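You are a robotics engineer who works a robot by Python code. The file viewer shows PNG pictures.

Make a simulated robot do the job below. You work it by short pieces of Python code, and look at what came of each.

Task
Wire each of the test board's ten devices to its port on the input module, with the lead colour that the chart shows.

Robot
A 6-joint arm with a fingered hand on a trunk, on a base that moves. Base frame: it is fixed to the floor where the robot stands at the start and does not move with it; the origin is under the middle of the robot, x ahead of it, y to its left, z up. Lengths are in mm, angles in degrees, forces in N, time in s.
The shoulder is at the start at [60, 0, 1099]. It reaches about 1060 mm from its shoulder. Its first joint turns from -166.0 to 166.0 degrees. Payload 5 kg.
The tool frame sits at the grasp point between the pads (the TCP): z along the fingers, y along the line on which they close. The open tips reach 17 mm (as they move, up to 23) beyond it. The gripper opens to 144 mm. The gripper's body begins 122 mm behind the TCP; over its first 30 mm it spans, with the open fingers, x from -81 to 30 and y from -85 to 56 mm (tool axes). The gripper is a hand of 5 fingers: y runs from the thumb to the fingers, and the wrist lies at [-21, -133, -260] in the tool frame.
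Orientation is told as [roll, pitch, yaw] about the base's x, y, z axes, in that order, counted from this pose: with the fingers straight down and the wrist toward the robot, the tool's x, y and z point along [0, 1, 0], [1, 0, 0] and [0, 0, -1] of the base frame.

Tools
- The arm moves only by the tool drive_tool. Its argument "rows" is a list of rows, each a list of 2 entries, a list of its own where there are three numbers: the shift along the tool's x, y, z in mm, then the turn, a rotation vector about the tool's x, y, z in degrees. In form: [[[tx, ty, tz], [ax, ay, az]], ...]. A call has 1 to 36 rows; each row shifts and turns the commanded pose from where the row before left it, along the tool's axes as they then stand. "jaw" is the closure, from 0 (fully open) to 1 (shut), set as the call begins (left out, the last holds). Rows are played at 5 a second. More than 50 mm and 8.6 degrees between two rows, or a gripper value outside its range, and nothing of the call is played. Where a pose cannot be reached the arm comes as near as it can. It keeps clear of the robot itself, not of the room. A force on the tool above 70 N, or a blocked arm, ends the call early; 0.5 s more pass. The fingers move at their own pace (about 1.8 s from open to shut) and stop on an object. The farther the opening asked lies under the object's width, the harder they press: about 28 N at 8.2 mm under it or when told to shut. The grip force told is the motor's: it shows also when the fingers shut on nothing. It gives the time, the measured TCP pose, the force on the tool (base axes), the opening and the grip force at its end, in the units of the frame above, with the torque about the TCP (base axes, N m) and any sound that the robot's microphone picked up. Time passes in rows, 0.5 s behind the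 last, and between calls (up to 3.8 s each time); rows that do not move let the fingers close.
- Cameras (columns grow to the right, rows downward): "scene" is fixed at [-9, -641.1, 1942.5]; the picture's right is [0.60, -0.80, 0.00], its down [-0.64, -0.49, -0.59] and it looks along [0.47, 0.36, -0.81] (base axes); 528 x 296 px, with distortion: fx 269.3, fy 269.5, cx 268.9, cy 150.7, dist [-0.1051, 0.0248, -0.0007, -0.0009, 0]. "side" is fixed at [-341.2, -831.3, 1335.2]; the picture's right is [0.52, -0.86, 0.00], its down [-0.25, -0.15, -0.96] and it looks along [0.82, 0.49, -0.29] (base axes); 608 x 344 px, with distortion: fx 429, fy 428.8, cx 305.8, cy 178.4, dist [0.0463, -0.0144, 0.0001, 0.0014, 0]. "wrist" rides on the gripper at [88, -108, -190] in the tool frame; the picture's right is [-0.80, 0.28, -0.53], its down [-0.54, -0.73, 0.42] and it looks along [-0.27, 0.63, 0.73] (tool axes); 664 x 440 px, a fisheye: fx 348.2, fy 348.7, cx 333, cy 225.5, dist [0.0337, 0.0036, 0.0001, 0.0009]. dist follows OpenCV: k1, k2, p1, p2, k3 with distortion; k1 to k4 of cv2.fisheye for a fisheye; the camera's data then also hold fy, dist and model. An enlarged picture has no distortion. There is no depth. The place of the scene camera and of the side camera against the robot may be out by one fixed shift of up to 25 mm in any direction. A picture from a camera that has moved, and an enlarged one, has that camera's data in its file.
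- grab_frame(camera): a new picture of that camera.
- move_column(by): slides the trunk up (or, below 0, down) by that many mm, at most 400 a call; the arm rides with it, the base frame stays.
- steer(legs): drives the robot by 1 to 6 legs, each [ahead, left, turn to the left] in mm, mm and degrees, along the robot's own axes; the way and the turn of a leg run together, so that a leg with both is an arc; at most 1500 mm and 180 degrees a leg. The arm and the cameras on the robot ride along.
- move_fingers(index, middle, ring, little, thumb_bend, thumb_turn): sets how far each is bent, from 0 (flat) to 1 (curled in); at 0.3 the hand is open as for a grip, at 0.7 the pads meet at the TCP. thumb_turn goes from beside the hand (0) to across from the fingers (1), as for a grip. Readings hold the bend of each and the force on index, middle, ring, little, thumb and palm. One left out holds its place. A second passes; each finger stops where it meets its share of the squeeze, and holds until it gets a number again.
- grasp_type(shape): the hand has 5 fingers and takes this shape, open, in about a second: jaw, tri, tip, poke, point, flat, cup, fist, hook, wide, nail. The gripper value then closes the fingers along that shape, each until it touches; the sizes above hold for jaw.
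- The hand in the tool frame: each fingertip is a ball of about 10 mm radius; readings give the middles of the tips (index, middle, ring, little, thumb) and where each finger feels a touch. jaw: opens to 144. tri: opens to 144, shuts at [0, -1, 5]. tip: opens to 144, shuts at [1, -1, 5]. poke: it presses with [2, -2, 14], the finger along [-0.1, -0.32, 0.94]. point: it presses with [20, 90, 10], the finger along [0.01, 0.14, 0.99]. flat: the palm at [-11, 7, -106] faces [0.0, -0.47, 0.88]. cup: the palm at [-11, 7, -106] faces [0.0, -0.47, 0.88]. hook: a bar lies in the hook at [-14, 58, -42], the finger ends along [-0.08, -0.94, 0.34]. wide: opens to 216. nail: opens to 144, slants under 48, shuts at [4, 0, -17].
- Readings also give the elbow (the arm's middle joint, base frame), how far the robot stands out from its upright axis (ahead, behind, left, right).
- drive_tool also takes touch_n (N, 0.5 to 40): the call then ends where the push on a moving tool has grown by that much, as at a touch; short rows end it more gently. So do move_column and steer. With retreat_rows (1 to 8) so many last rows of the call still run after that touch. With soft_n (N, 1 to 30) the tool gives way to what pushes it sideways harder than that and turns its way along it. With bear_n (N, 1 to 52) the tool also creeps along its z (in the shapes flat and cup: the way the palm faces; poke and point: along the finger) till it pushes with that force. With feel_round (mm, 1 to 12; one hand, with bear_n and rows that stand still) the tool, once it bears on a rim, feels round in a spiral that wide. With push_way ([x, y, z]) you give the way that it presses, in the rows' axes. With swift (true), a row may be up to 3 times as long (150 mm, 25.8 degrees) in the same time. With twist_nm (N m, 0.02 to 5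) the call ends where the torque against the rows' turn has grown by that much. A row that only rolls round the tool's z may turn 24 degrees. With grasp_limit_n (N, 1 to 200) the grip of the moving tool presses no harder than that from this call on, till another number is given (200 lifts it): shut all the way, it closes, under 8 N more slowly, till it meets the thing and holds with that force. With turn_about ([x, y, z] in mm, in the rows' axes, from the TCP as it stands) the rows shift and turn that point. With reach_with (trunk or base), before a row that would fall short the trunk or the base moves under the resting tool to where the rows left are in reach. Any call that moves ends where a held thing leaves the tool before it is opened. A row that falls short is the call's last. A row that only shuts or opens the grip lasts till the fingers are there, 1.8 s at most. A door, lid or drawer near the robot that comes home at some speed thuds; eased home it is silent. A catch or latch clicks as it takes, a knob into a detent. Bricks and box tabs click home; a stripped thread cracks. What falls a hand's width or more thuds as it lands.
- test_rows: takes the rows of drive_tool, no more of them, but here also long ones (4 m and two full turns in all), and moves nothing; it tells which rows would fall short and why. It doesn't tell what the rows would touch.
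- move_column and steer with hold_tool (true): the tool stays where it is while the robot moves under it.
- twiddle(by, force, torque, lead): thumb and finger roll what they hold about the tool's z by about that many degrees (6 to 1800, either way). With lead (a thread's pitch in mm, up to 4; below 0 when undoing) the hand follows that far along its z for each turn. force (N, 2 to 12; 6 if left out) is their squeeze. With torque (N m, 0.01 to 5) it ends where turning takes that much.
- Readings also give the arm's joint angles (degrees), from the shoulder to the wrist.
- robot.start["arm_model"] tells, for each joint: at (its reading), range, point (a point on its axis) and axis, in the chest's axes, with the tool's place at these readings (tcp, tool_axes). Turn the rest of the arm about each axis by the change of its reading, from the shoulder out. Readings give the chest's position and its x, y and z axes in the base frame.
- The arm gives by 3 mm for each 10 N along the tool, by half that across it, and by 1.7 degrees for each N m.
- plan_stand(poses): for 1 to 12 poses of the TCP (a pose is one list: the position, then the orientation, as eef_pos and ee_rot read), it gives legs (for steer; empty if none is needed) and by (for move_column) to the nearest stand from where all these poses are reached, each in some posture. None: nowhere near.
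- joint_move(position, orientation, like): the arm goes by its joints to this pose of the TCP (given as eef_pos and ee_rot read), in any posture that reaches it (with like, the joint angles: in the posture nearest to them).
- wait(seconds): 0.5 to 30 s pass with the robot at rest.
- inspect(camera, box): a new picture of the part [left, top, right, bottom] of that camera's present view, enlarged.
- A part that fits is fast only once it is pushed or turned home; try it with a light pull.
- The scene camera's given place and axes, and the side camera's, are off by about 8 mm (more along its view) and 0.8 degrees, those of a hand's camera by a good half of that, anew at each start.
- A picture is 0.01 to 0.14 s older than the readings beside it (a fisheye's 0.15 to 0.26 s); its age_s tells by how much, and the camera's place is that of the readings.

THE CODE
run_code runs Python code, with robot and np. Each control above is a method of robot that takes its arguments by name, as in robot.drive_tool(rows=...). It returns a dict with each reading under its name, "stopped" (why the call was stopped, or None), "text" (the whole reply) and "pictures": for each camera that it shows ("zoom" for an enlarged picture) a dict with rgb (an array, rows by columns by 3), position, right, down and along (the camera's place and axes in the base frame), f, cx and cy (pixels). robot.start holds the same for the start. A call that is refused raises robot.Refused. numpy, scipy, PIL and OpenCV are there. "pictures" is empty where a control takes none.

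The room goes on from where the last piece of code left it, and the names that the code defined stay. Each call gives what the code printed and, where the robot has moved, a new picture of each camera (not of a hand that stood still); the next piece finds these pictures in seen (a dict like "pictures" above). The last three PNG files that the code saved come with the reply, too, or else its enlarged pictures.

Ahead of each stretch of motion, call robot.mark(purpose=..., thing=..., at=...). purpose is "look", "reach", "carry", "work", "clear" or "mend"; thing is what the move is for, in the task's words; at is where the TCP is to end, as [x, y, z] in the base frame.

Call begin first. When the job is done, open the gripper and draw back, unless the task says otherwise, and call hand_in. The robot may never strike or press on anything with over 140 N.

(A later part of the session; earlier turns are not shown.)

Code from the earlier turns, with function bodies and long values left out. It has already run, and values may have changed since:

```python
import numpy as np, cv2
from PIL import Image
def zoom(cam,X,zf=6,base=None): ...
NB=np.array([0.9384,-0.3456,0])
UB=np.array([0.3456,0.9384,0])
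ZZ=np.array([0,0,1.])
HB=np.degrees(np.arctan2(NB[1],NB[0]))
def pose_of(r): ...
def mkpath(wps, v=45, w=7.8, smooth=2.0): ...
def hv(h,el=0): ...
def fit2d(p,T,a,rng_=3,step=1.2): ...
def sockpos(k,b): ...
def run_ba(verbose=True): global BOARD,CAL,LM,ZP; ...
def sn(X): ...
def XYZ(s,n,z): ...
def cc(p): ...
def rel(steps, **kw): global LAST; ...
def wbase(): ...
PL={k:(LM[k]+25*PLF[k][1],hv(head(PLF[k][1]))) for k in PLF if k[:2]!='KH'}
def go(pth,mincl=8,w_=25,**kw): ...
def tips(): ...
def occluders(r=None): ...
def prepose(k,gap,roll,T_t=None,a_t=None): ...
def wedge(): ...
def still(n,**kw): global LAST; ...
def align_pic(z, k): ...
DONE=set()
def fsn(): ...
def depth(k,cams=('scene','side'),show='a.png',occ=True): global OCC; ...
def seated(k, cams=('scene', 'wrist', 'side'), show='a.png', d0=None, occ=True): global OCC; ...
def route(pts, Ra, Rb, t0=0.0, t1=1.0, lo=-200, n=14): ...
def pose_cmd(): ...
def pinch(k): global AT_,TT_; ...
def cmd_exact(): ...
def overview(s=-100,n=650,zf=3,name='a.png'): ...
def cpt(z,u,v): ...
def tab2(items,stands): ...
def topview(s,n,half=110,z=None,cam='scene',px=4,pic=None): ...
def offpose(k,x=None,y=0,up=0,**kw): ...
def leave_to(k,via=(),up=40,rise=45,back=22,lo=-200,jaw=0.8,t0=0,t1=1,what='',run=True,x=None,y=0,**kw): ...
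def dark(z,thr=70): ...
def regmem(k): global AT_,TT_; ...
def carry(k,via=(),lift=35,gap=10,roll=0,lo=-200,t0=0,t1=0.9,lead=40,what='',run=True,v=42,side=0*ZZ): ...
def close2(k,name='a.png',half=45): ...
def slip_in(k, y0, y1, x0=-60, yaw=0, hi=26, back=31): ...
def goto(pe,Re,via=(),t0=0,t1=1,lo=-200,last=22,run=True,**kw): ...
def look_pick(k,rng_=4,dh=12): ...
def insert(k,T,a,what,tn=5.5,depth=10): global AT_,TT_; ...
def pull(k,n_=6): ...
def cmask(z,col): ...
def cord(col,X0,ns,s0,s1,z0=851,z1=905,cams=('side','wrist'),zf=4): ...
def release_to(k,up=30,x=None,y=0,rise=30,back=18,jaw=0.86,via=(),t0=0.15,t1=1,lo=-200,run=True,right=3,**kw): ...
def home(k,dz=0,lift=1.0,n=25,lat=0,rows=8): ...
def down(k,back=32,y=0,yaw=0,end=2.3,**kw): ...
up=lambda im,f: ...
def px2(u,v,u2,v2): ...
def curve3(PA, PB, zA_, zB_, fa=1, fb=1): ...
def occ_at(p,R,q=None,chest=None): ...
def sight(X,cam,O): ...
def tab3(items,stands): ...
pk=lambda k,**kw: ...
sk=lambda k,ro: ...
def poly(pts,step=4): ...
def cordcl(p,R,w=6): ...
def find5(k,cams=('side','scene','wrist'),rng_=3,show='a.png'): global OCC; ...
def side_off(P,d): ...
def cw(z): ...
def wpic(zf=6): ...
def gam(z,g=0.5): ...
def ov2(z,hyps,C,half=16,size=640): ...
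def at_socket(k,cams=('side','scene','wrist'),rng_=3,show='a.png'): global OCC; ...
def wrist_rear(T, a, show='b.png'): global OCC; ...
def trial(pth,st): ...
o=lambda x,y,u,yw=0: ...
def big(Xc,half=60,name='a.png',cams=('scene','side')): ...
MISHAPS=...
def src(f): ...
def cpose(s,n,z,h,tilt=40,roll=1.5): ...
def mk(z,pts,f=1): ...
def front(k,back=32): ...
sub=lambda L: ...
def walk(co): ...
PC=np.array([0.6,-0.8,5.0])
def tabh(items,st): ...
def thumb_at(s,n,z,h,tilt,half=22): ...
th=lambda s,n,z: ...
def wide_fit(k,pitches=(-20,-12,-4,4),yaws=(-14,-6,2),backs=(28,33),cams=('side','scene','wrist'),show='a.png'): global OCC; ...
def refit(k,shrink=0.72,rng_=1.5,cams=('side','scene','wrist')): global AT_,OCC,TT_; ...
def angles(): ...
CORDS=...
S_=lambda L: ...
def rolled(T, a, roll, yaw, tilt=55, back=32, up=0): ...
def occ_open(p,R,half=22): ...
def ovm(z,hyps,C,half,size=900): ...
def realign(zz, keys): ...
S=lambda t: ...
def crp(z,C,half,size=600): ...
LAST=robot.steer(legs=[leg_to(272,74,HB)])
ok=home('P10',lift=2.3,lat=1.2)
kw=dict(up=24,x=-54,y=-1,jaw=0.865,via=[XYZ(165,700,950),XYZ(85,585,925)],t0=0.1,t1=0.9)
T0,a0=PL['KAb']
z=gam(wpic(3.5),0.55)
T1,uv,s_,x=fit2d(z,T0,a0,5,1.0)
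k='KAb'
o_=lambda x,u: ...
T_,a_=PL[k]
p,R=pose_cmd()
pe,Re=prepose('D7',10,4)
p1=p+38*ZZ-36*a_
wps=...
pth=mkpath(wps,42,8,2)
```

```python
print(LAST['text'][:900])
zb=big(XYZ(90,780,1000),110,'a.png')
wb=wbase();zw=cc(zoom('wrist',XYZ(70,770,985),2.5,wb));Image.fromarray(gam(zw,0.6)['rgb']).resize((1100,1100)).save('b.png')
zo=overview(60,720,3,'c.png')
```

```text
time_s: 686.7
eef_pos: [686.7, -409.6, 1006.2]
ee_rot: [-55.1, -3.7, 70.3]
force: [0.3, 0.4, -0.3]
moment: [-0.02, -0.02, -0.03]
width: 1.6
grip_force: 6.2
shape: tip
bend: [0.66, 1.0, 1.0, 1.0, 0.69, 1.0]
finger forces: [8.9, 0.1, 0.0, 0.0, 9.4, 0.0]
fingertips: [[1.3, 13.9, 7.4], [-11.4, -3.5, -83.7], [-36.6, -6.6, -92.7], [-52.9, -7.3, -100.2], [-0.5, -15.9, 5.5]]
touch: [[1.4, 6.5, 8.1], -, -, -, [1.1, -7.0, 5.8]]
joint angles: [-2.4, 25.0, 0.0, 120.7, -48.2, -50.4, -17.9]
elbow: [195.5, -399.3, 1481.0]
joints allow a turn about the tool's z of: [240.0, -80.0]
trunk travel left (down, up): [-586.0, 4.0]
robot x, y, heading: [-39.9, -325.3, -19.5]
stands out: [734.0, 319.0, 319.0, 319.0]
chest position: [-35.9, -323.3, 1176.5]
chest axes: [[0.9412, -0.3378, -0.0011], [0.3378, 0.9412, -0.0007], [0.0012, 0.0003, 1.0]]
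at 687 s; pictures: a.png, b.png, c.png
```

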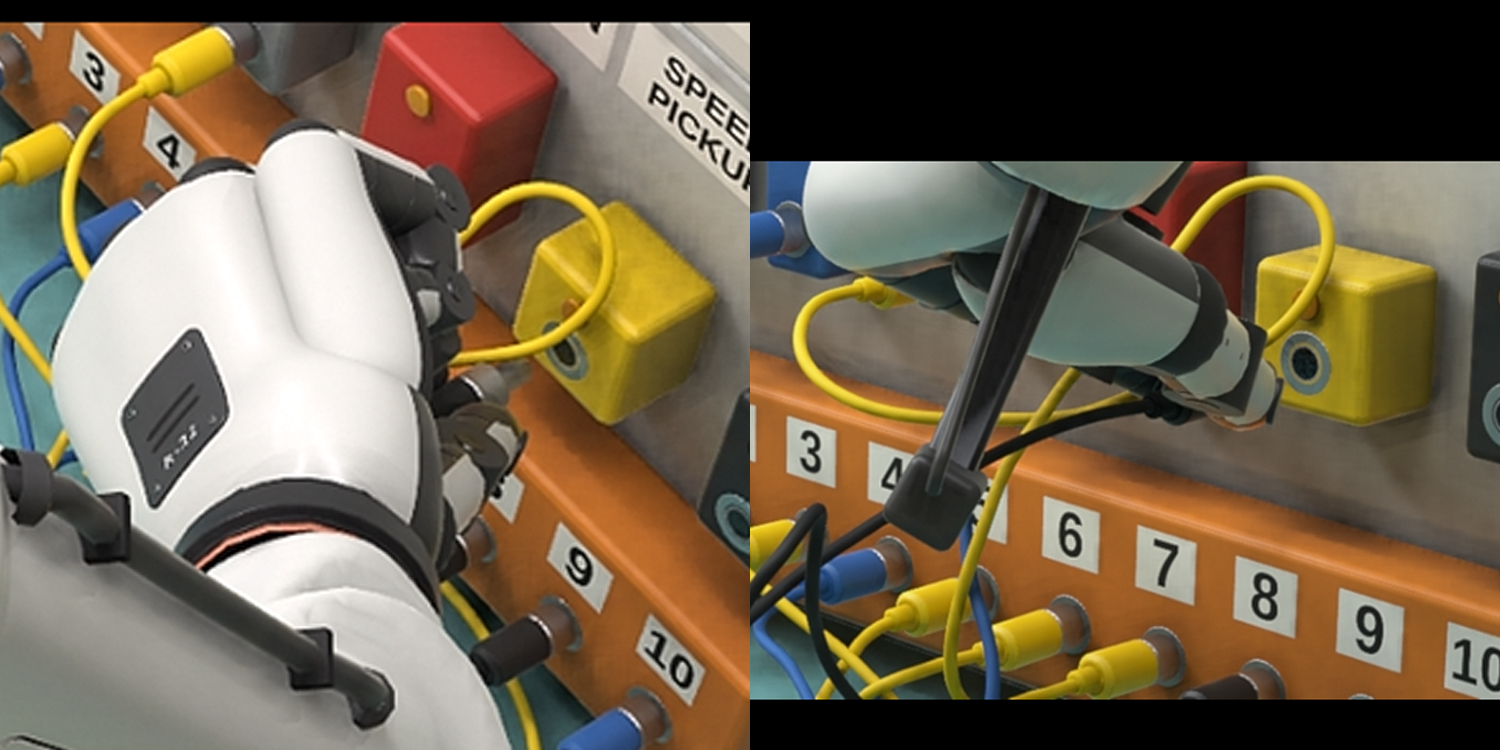

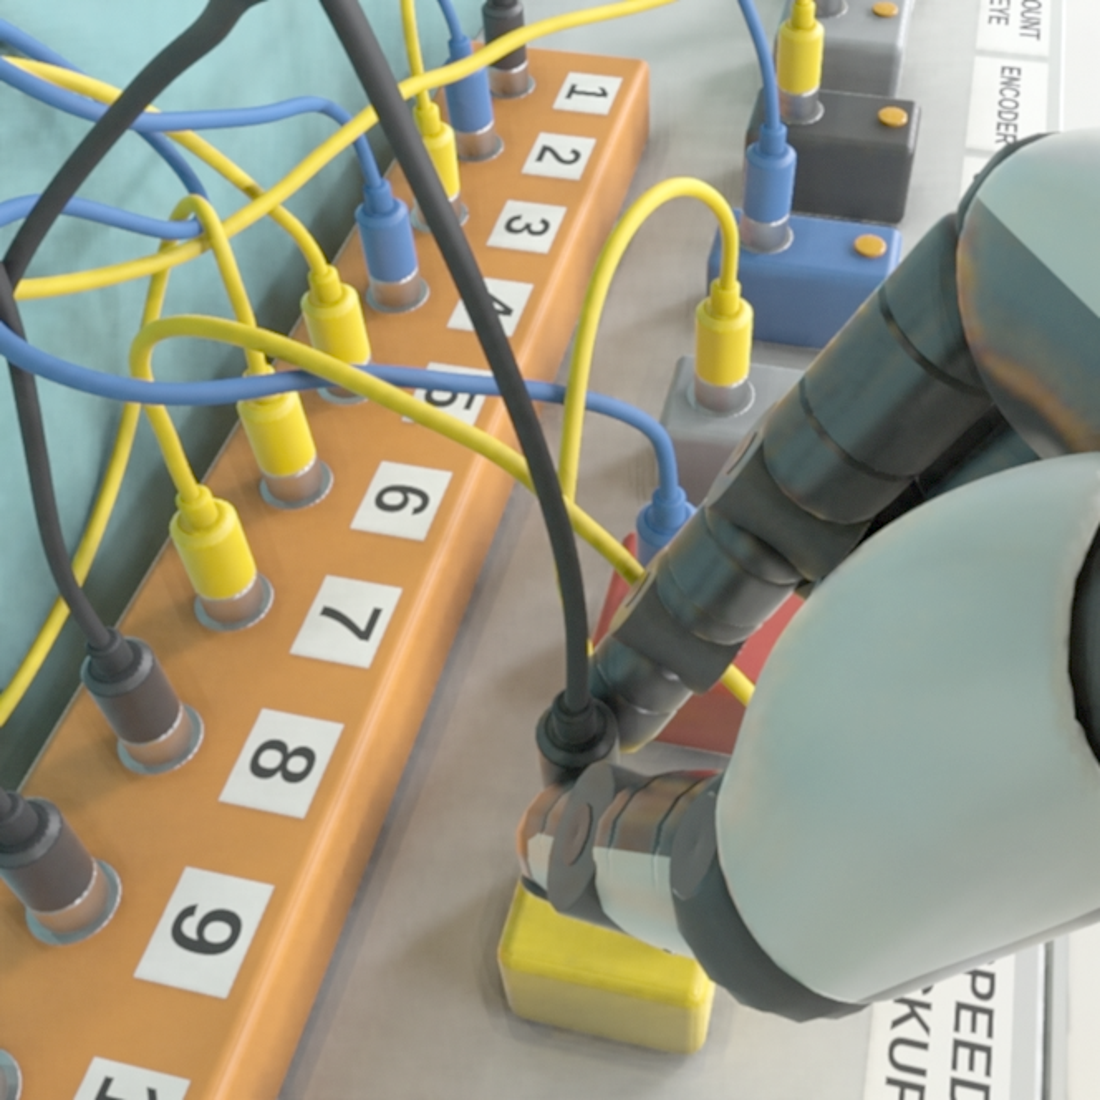

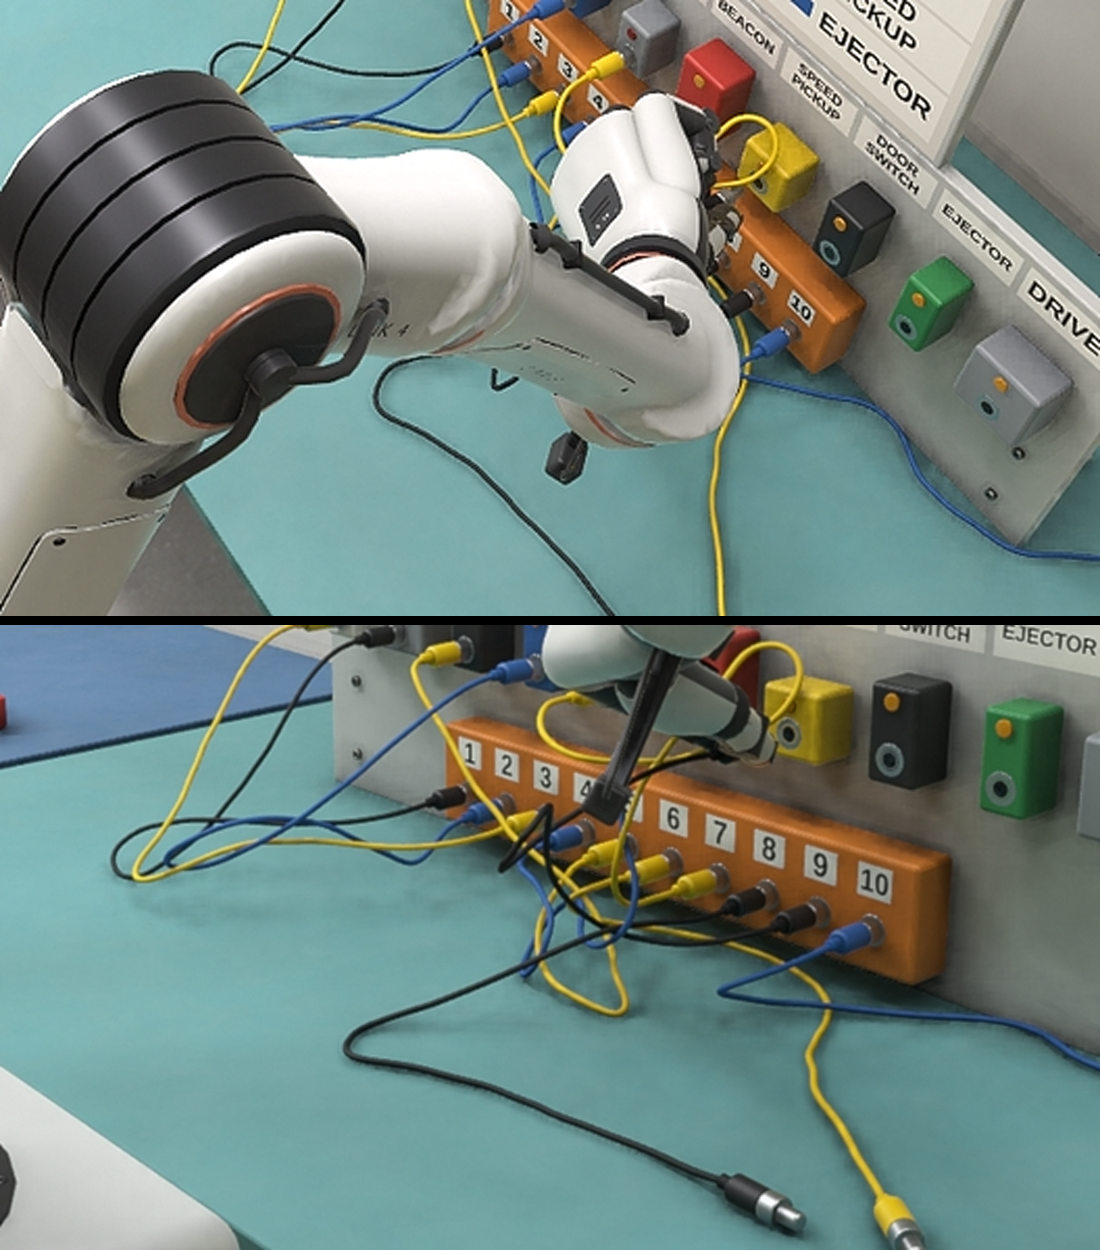

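```python
curve3([(470,357),(520,352),(560,335),(590,305),(608,250),(580,200),(530,187),(480,215)],S_([(1240,362),(1270,335),(1305,298),(1326,255),(1324,215),(1298,187),(1260,181),(1220,200),(1180,245)]),zb[0],zb[1])
print(sn(sockpos('D7',BOARD)))
T,a=refit('D7',shrink=0.8)
```

```text
[ 127.  769. 1058.] 0.1 | [ 109.  815. 1008.] 0.0 | [ 115.  821. 1019.] 0.0 | [ 117.  829. 1029.] 0.0 | [ 104.  848. 1028.] 0.0 | [  70.  874. 1000.] 0.0 | [  84.  831. 1047.] 0.0 | [  78.  819. 1037.] 0.0 | 
[ 111.   831.6 1000. ]
   sockets side [('D7', [0.0, -0.1], 0.94), ('D8', [-0.0, 0.0], 0.51)]
   sockets scene [('D7', [1.3, 3.5], 0.61), ('D8', [-0.3, 0.2], 0.5), ('D9', [-0.0, 0.4], 0.73)]
   tip minus socket [ -2.6 -13.9  -0.7] yaw 2.1 pitch -0.6 [0.28, 0.64, 0.24] [56, 60, 100]
at 687 s; pictures: a.png
```

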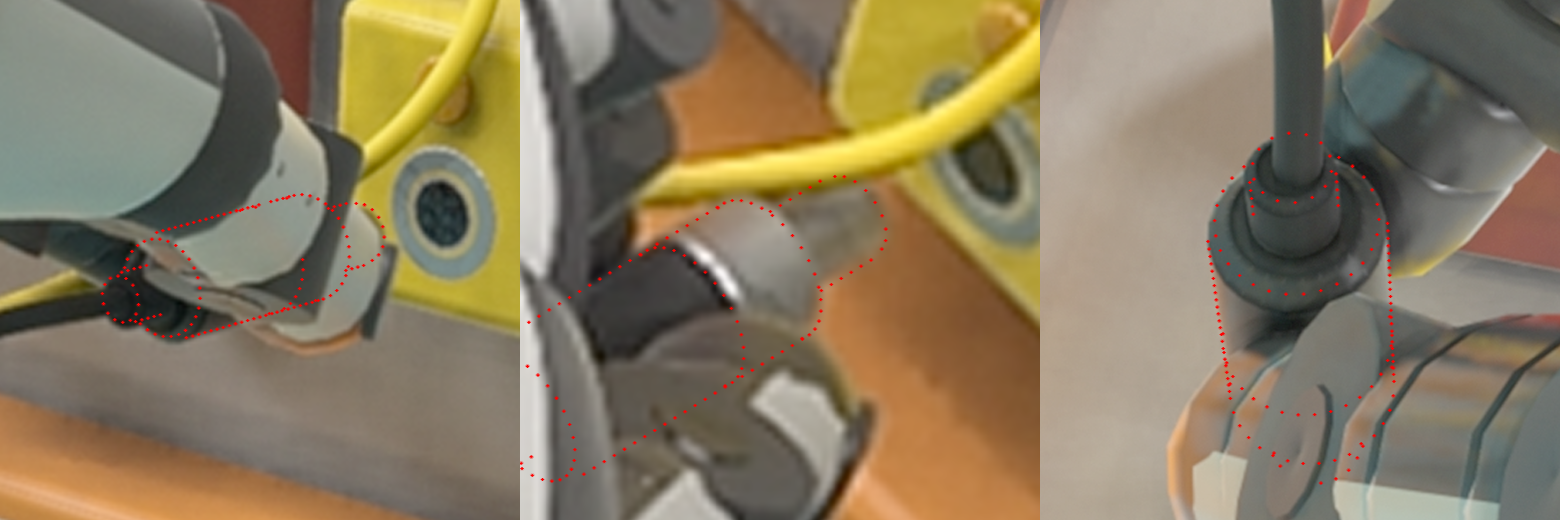

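```python
MISHAPS.append('slack loop of the port 7 yellow lead was brushed along by the fingers to SPEED PICKUP')
X=sockpos('D7',BOARD);T=X+XYZ(-2.3,-13.7,-0.7)-XYZ(0,0,0);a=hv(HB+2.3,-0.5)
insert('D7',T,a,'black lead into SPEED PICKUP',tn=6.0);print(angles())
close2('D7',half=30)
Image.fromarray(gam(wpic(4),0.55)['rgb']).save('b.png')
```

```text
rows 12 ik True q end [ -3.3  27.  117.6 -45.8 -48.2 -19.3] limit margin 26 (J3) min|J5| 48 max step 1 clear 32 devices #6
t 690.1 stopped stopped in row 12: the force on the tool changed by as much as was asked; the commanded pose now lies on the row's line, as far along as the tool got | sn [ 109.9  804.9 1006.9] rpy [-55.6, -3.8, 68.3] | F [-2.3, 1.8, 0.6] M [0.05, -0.01, 0.02] | w 0.9 grip 14.3 ff [15.6, 0.0, 0.0, 0.1, 14.7, 0.0] | q [ -3.2  26.7 118.1 -45.7 -48.7 -19.2]
   err [-0.6 -3.   0.3] 0.28
   touch [[1.7, 4.6, 6.9], None, None, None, [1.0, -9.0, 5.4]]
   tip by the readings [-0.7  6.5  0.3]
   touch-tip [-0.1 -7.4  0.1] [0.7 5.9 1.9] tips apart 27.1
   F [-0.9 -2.8  0.6]
[-0.2, 15.6]
at 690 s; pictures: scene, wrist, side, a.png, b.png
```

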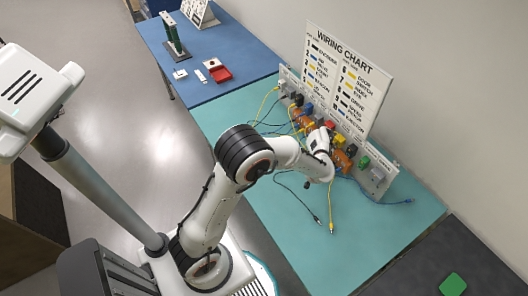

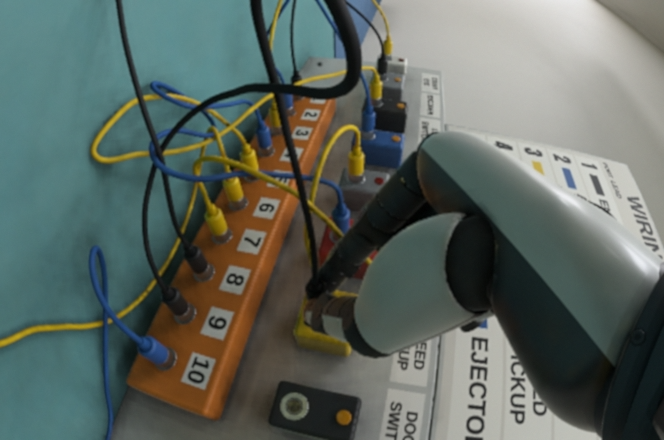

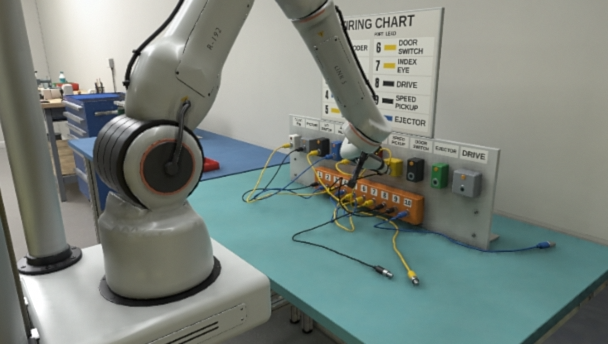

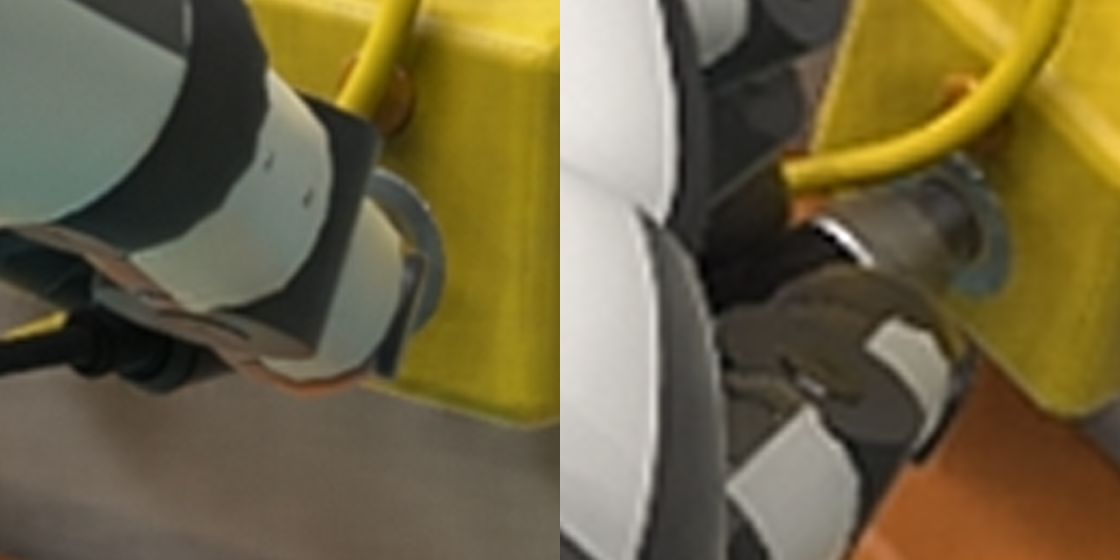

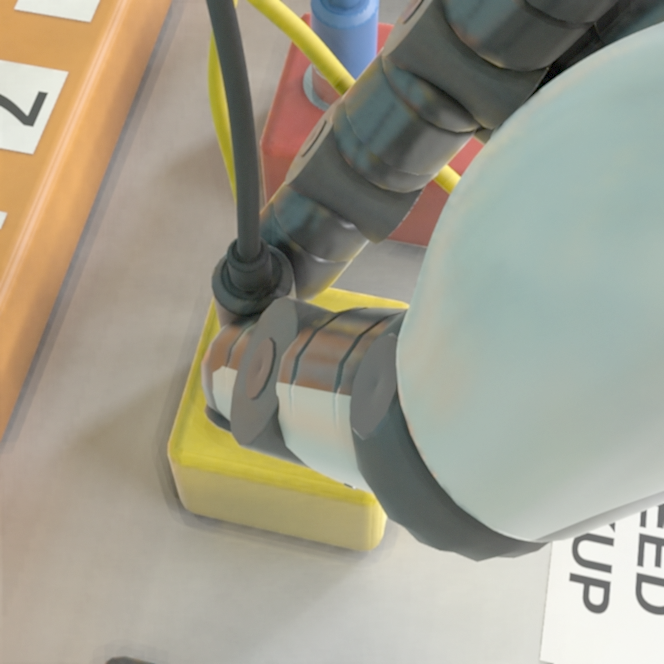

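```python
def pull(k,n_=7):
    p0_,_=pose_of(LAST);d=(-fsn()[1]+n_)/1.85;n=max(2,int(np.ceil(d/4)))
    rel([-d/n*NB]*n+[0*NB]*2);F=fsn();mv=sn(pose_of(LAST)[0])-sn(p0_);ok=F[1]>2.0
    print('   pull',F,'moved',mv,'HOLDS' if ok else 'CHECK')
    if ok: DONE.add(k)
    return ok
ok=home('D7',lift=2.0,lat=1.2);print(ok,angles());close2('D7',half=30)
```

```text
t 690.7 stopped None | sn [ 109.6  804.3 1007.3] rpy [-55.6, -3.8, 68.3] | F [-1.3, 1.3, 1.1] M [0.05, -0.01, 0.0] | w 0.5 grip 28.0 ff [27.2, 0.0, 0.0, 0.0, 25.7, 0.0] | q [ -3.2  26.6 118.1 -45.9 -48.7 -19.1]
   touch [[3.0, 5.4, 7.3], None, None, None, [0.8, -9.8, 5.1]]
   touch-tip [ 0.9 -5.3  2.2] [1.8 4.5 0.5] tips apart 25.2
   F [-0.8 -1.7  1.1]
t 692.6 stopped None | sn [ 109.5  812.1 1009. ] rpy [-55.1, -3.8, 68.5] | F [-24.7, 9.6, 0.2] M [0.02, 0.14, 0.01] | w 0.5 grip 28.1 ff [31.1, 0.0, 0.0, 0.0, 31.1, 0.1] | q [ -3.1  27.6 115.9 -48.3 -47.7 -16.9]
    heard snap
   touch [[2.3, 5.9, 6.6], None, None, None, [2.0, -8.6, 5.1]]
   touch-tip [ 0.4 -5.3  0.6] [ 2.6  4.9 -0.1] tips apart 24.8
   F [ -0.7 -26.5   0.2] advance [-0.2  7.8  1.7] heard snap
t 694.5 stopped None | sn [ 108.5  806.8 1014. ] rpy [-56.1, -3.9, 68.5] | F [2.8, 2.5, 6.1] M [0.03, -0.07, 0.0] | w 0.0 grip 11.8 ff [0.0, 0.0, 0.0, 0.0, 0.1, 0.0] | q [ -3.1  26.2 118.  -46.1 -48.8 -18.9]
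   pull [-3.3  1.8  6.1] moved [-1.  -5.3  5. ] CHECK
Traceback (most recent call last):
  File "code326", line 7, in <module>
    ok=home('D7',lift=2.0,lat=1.2);print(ok,angles());close2('D7',half=30)
                                            ~~~~~~^^
  File "code272", line 2, in angles
    t=LAST['touch'];f=np.array(LAST['fingertips']);p,R=pose_of(LAST);dn=R.T@-ZZ;y=np.array([0,1,0.]);dn=dn-(dn@y)*y;dn/=np.linalg.norm(dn)
      ~~~~^^^^^^^^^
KeyError: 'touch'
at 694 s; pictures: scene, wrist, side, a.png
```

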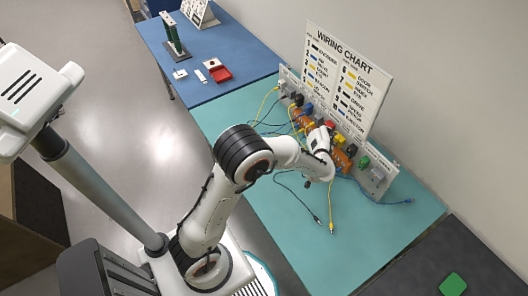

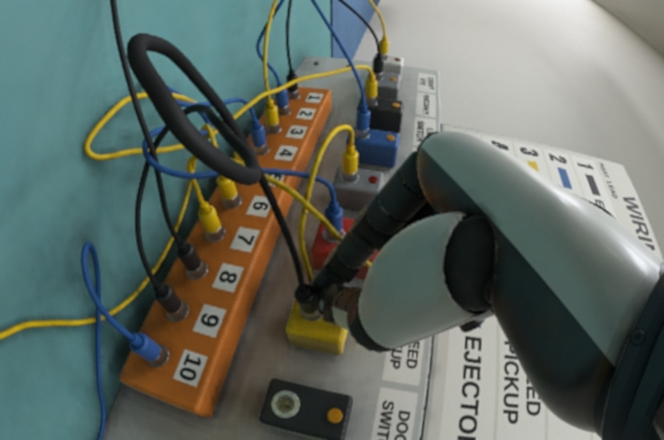

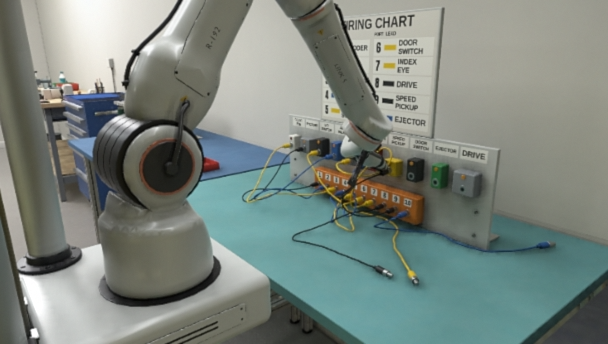

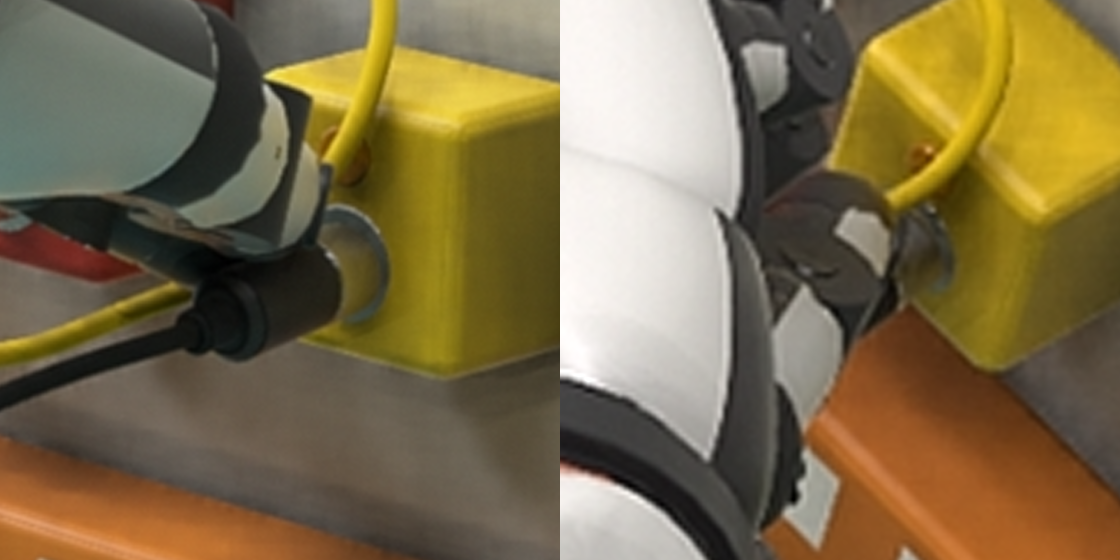

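```python
print(LAST['text'][:1200]);tips()
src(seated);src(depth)
z=gam(wpic(4),0.55);OCC=occluders();Ts=sockpos('D7',BOARD)+12*NB
Image.fromarray(ovm(z,[(Ts,NB,(255,0,0))],Ts-30*NB,40,800)).save('b.png')
zs_=gam(align_pic(cc(zoom('side',Ts-24*NB,6)),'D7'),0.7)
Image.fromarray(ovm(zs_,[(Ts,NB,(255,0,0))],Ts-30*NB,36,800)).save('a.png')
```

```text
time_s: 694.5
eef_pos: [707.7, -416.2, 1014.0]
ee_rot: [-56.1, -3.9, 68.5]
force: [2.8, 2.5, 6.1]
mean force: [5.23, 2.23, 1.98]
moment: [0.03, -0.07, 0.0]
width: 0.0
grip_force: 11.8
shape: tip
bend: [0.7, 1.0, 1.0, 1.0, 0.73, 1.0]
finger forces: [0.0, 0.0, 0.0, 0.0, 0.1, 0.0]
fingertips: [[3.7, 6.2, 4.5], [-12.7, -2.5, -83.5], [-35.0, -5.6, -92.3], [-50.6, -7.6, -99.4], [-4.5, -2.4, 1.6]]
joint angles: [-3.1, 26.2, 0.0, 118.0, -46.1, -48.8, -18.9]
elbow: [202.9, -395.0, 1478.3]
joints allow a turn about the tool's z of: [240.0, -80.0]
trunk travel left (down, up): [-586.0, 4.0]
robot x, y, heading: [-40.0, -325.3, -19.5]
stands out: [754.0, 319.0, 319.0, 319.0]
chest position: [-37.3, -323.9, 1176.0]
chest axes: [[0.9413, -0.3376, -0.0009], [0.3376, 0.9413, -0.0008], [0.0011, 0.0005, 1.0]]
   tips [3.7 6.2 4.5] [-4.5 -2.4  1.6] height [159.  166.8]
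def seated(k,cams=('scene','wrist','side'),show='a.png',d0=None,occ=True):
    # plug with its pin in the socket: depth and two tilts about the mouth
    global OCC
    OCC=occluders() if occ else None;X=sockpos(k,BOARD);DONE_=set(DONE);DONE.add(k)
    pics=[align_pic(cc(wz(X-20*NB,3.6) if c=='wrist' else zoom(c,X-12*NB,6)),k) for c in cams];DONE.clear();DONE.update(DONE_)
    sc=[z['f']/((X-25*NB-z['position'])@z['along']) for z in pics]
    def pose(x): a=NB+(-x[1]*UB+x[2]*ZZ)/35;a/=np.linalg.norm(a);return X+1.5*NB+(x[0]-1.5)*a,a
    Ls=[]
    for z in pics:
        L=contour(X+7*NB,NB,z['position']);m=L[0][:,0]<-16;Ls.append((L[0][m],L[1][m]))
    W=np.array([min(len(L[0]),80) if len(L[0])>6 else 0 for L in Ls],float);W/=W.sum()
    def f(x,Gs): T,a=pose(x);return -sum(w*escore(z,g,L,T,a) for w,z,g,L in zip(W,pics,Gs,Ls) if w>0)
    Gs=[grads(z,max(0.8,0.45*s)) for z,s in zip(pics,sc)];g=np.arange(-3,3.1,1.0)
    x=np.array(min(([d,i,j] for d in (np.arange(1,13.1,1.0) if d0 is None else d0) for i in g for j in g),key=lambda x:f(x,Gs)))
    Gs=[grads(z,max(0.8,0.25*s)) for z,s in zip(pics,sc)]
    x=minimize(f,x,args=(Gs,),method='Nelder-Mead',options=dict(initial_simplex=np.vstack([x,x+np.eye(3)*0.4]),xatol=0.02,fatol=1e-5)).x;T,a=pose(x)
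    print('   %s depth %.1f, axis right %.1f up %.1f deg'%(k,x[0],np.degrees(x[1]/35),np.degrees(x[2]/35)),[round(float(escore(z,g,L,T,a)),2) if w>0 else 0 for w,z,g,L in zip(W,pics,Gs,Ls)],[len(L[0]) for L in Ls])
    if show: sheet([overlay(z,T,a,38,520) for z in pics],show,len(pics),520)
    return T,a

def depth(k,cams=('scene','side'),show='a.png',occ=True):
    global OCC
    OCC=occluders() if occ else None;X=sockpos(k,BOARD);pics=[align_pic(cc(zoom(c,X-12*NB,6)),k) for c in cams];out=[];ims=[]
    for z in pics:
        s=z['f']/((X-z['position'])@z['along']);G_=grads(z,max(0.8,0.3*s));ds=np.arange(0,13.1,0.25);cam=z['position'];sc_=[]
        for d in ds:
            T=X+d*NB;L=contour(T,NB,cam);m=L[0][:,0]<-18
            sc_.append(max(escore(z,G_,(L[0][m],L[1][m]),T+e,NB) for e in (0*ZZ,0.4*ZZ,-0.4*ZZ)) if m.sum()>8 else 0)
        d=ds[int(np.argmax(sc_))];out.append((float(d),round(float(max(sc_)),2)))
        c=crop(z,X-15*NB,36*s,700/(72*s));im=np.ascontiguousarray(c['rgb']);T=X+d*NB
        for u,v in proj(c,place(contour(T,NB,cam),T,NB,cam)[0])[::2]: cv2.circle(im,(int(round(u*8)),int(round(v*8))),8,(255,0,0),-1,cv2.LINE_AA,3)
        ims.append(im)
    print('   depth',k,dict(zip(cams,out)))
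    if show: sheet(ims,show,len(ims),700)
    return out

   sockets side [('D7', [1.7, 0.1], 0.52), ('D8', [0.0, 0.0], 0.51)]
at 696 s; pictures: b.png, a.png
```

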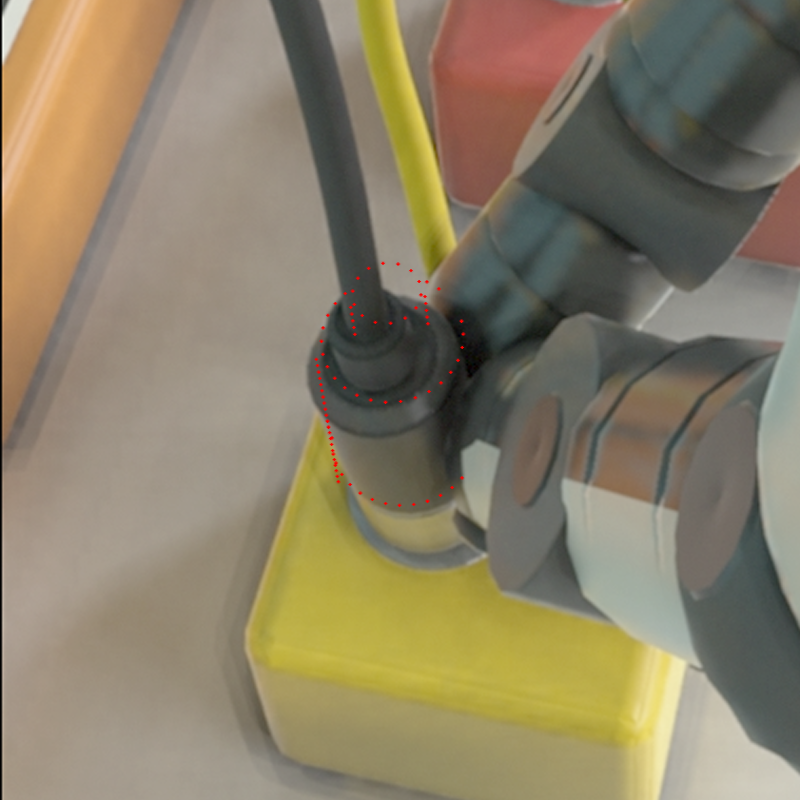

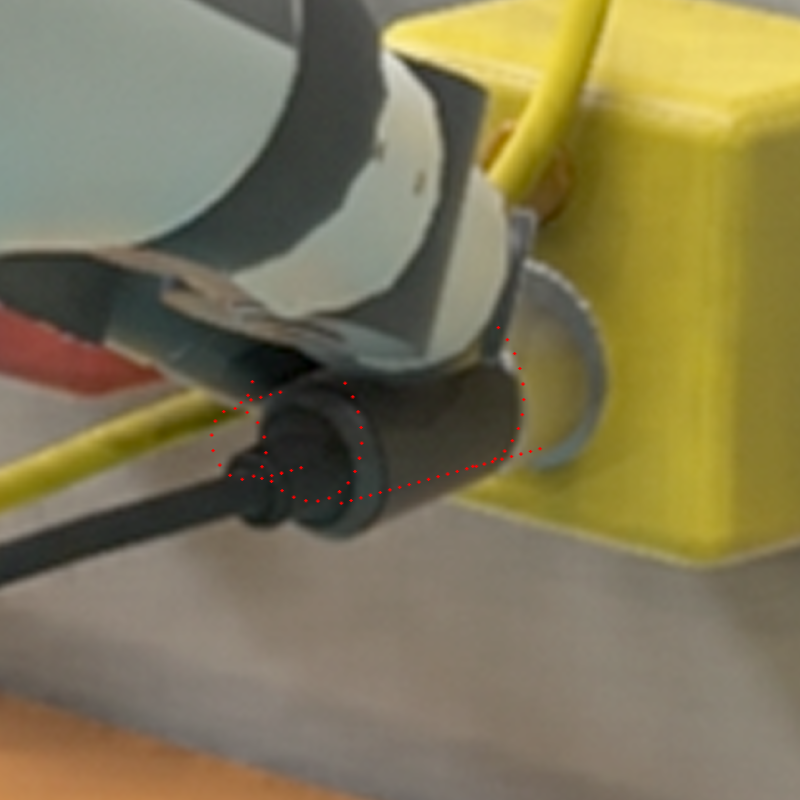

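```python
X=sockpos('D7',BOARD);p,R=pose_of(LAST);p2=X+(12-33)*NB-1.5*ZZ-R@PC
robot.mark(purpose='mend',thing='black plug in SPEED PICKUP: grip anew for the pull',at=p2.round().tolist())
pth=[(p,R),(p+1.0*ZZ,R),(p+1.0*ZZ,R)]+[(p+(p2-p)*t,R) for t in (0.3,0.65,1.0)]
go(pth,jaw=0.86);tips()
wrist_rear(X+12*NB,NB);close2('D7',half=32)
```

```text
rows 5 ik True q end [ -3.2  27.8 117.6 -44.8 -49.4 -20.2] limit margin 29 (J3) min|J5| 48 max step 1 clear 33 devices #6
t 697.2 stopped None | sn [112.4 806.1 997.1] rpy [-55.7, -3.9, 68.3] | F [-0.5, -0.8, 0.1] M [0.0, -0.01, 0.01] | w 22.1 grip 0.0 ff [0.0, 0.1, 0.1, 0.0, 0.1, 0.0] | q [ -2.9  27.9 117.9 -44.8 -49.6 -20.3]
   err [ 2.1 -0.7 -4.7] 0.43
   tips [ 0.3 19.7  5.4] [  0.5 -22.3   2.9] height [145.3 143.7]
   wrist: plug axis against pinch: right 0.1 up 6.0 (score 0.50; 0 is centred)
at 697 s; pictures: scene, wrist, side, b.png, a.png
```

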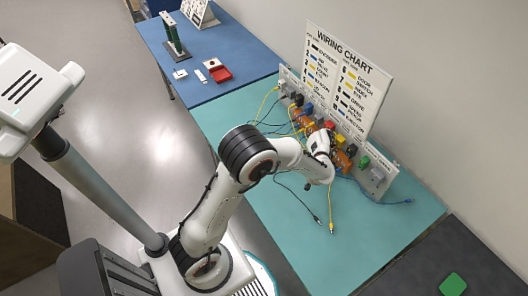

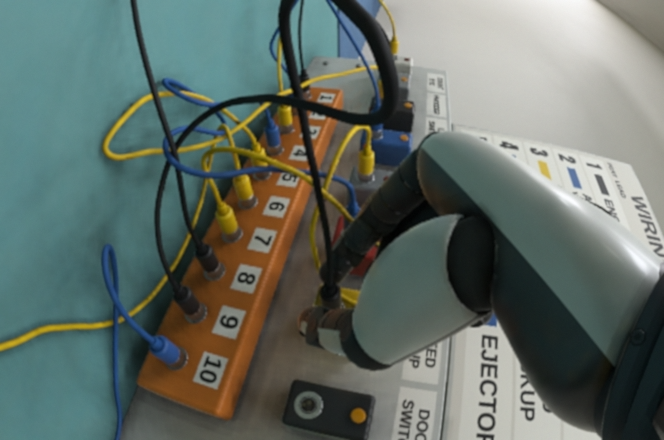

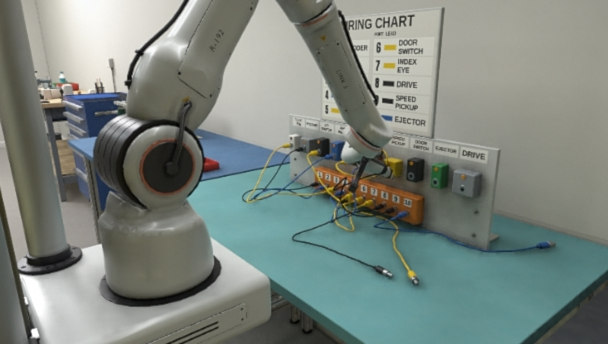

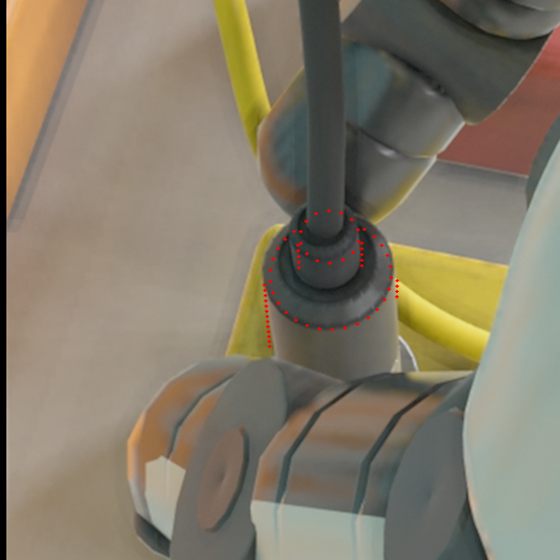

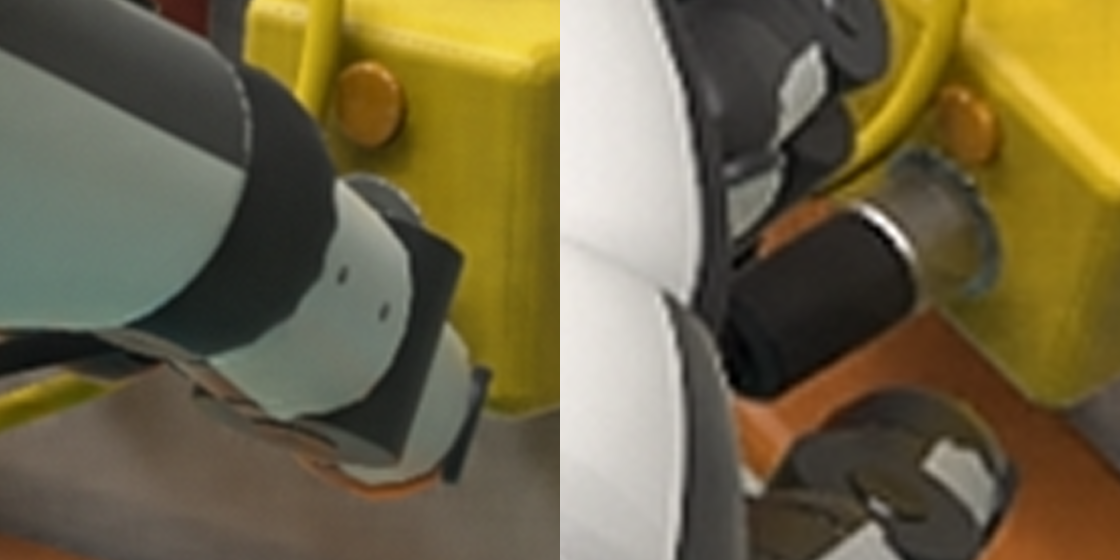

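```python
robot.mark(purpose='work',thing='black lead in SPEED PICKUP: light pull',at=(pose_of(LAST)[0]+5*ZZ-3*NB).round().tolist())
rel([2.6*ZZ+0.4*UB]*2)
still(4,jaw=1.0,grasp_limit_n=22);wedge();print(angles(),fsn())
pull('D7');close2('D7',half=32);print(len(DONE))
```

```text
t 697.9 stopped None | sn [ 111.   805.2 1002.1] rpy [-55.7, -3.9, 68.2] | F [-0.2, 0.2, 0.0] M [-0.03, 0.02, -0.02] | w 22.1 grip 0.0 ff [0.0, 0.0, 0.0, 0.1, 0.0, 0.1] | q [ -2.9  27.3 118.1 -45.4 -49.2 -19.7]
t 699.8 stopped None | sn [ 111.1  805.  1002. ] rpy [-55.7, -3.9, 68.1] | F [0.0, -0.7, 1.8] M [0.01, -0.05, -0.03] | w 6.8 grip 21.7 ff [20.9, 0.0, 0.0, 0.0, 21.8, 0.0] | q [ -3.   27.3 118.  -45.2 -49.2 -19.8]
   touch [[1.1, 6.4, 5.8], None, None, None, [0.3, -7.7, 3.6]]
   touch-tip [-1.2 -7.2 -0.4] [0.6 7.8 0.1] tips apart 29.3
[-9.6, 4.0] [0.7 0.2 1.8]
t 700.7 stopped None | sn [ 112.4  804.9 1002.5] rpy [-55.8, -3.8, 68.1] | F [6.7, -3.2, 0.4] M [0.01, -0.04, -0.04] | w 6.2 grip 22.0 ff [19.7, 0.1, 0.0, 0.0, 20.6, 0.0] | q [ -3.   27.  118.5 -44.8 -49.3 -20.2]
   touch [[2.1, 6.8, 6.4], None, None, None, [-0.4, -6.6, 3.5]]
   pull [0.7 7.4 0.4] moved [ 1.3 -0.2  0.5] HOLDS
17
at 701 s; pictures: scene, wrist, side, a.png
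```

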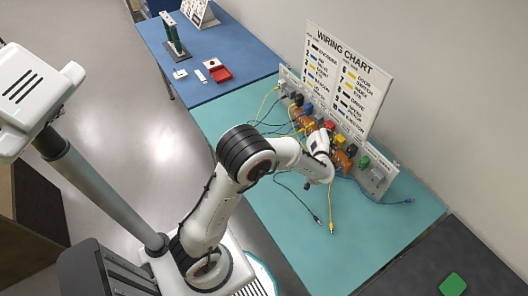

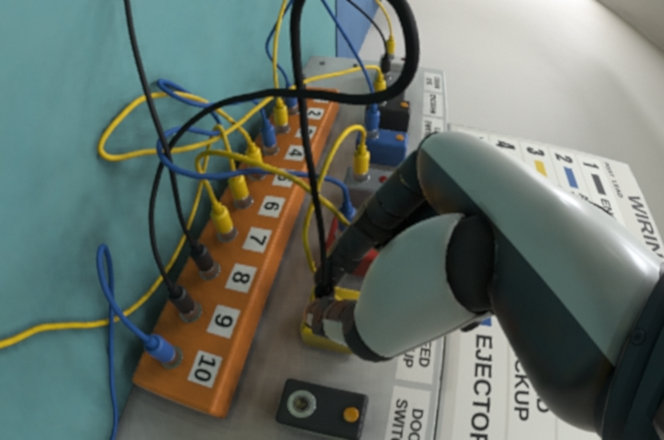

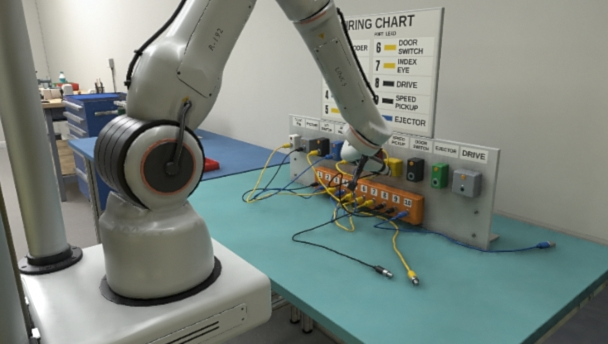

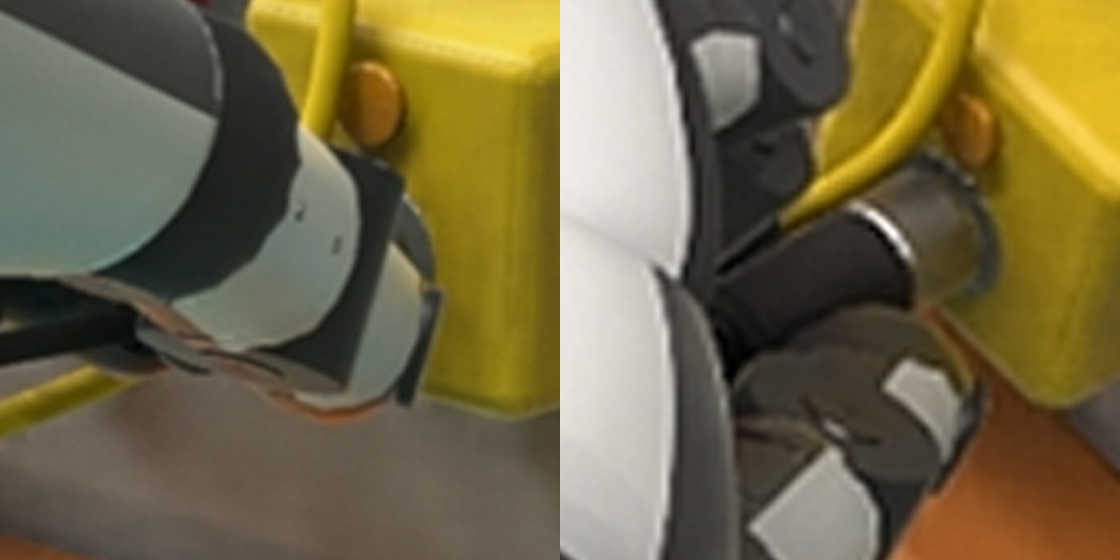

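```python
zb=big(XYZ(130,660,980),170,'a.png')
zo=overview(200,700,2.6,'b.png')
p,R=pose_of(LAST);print('camera',sn(p+R@[88,-111,-196]))
```

```text
camera [ 217.7  589.2 1032.4]
at 701 s; pictures: a.png, b.png
```

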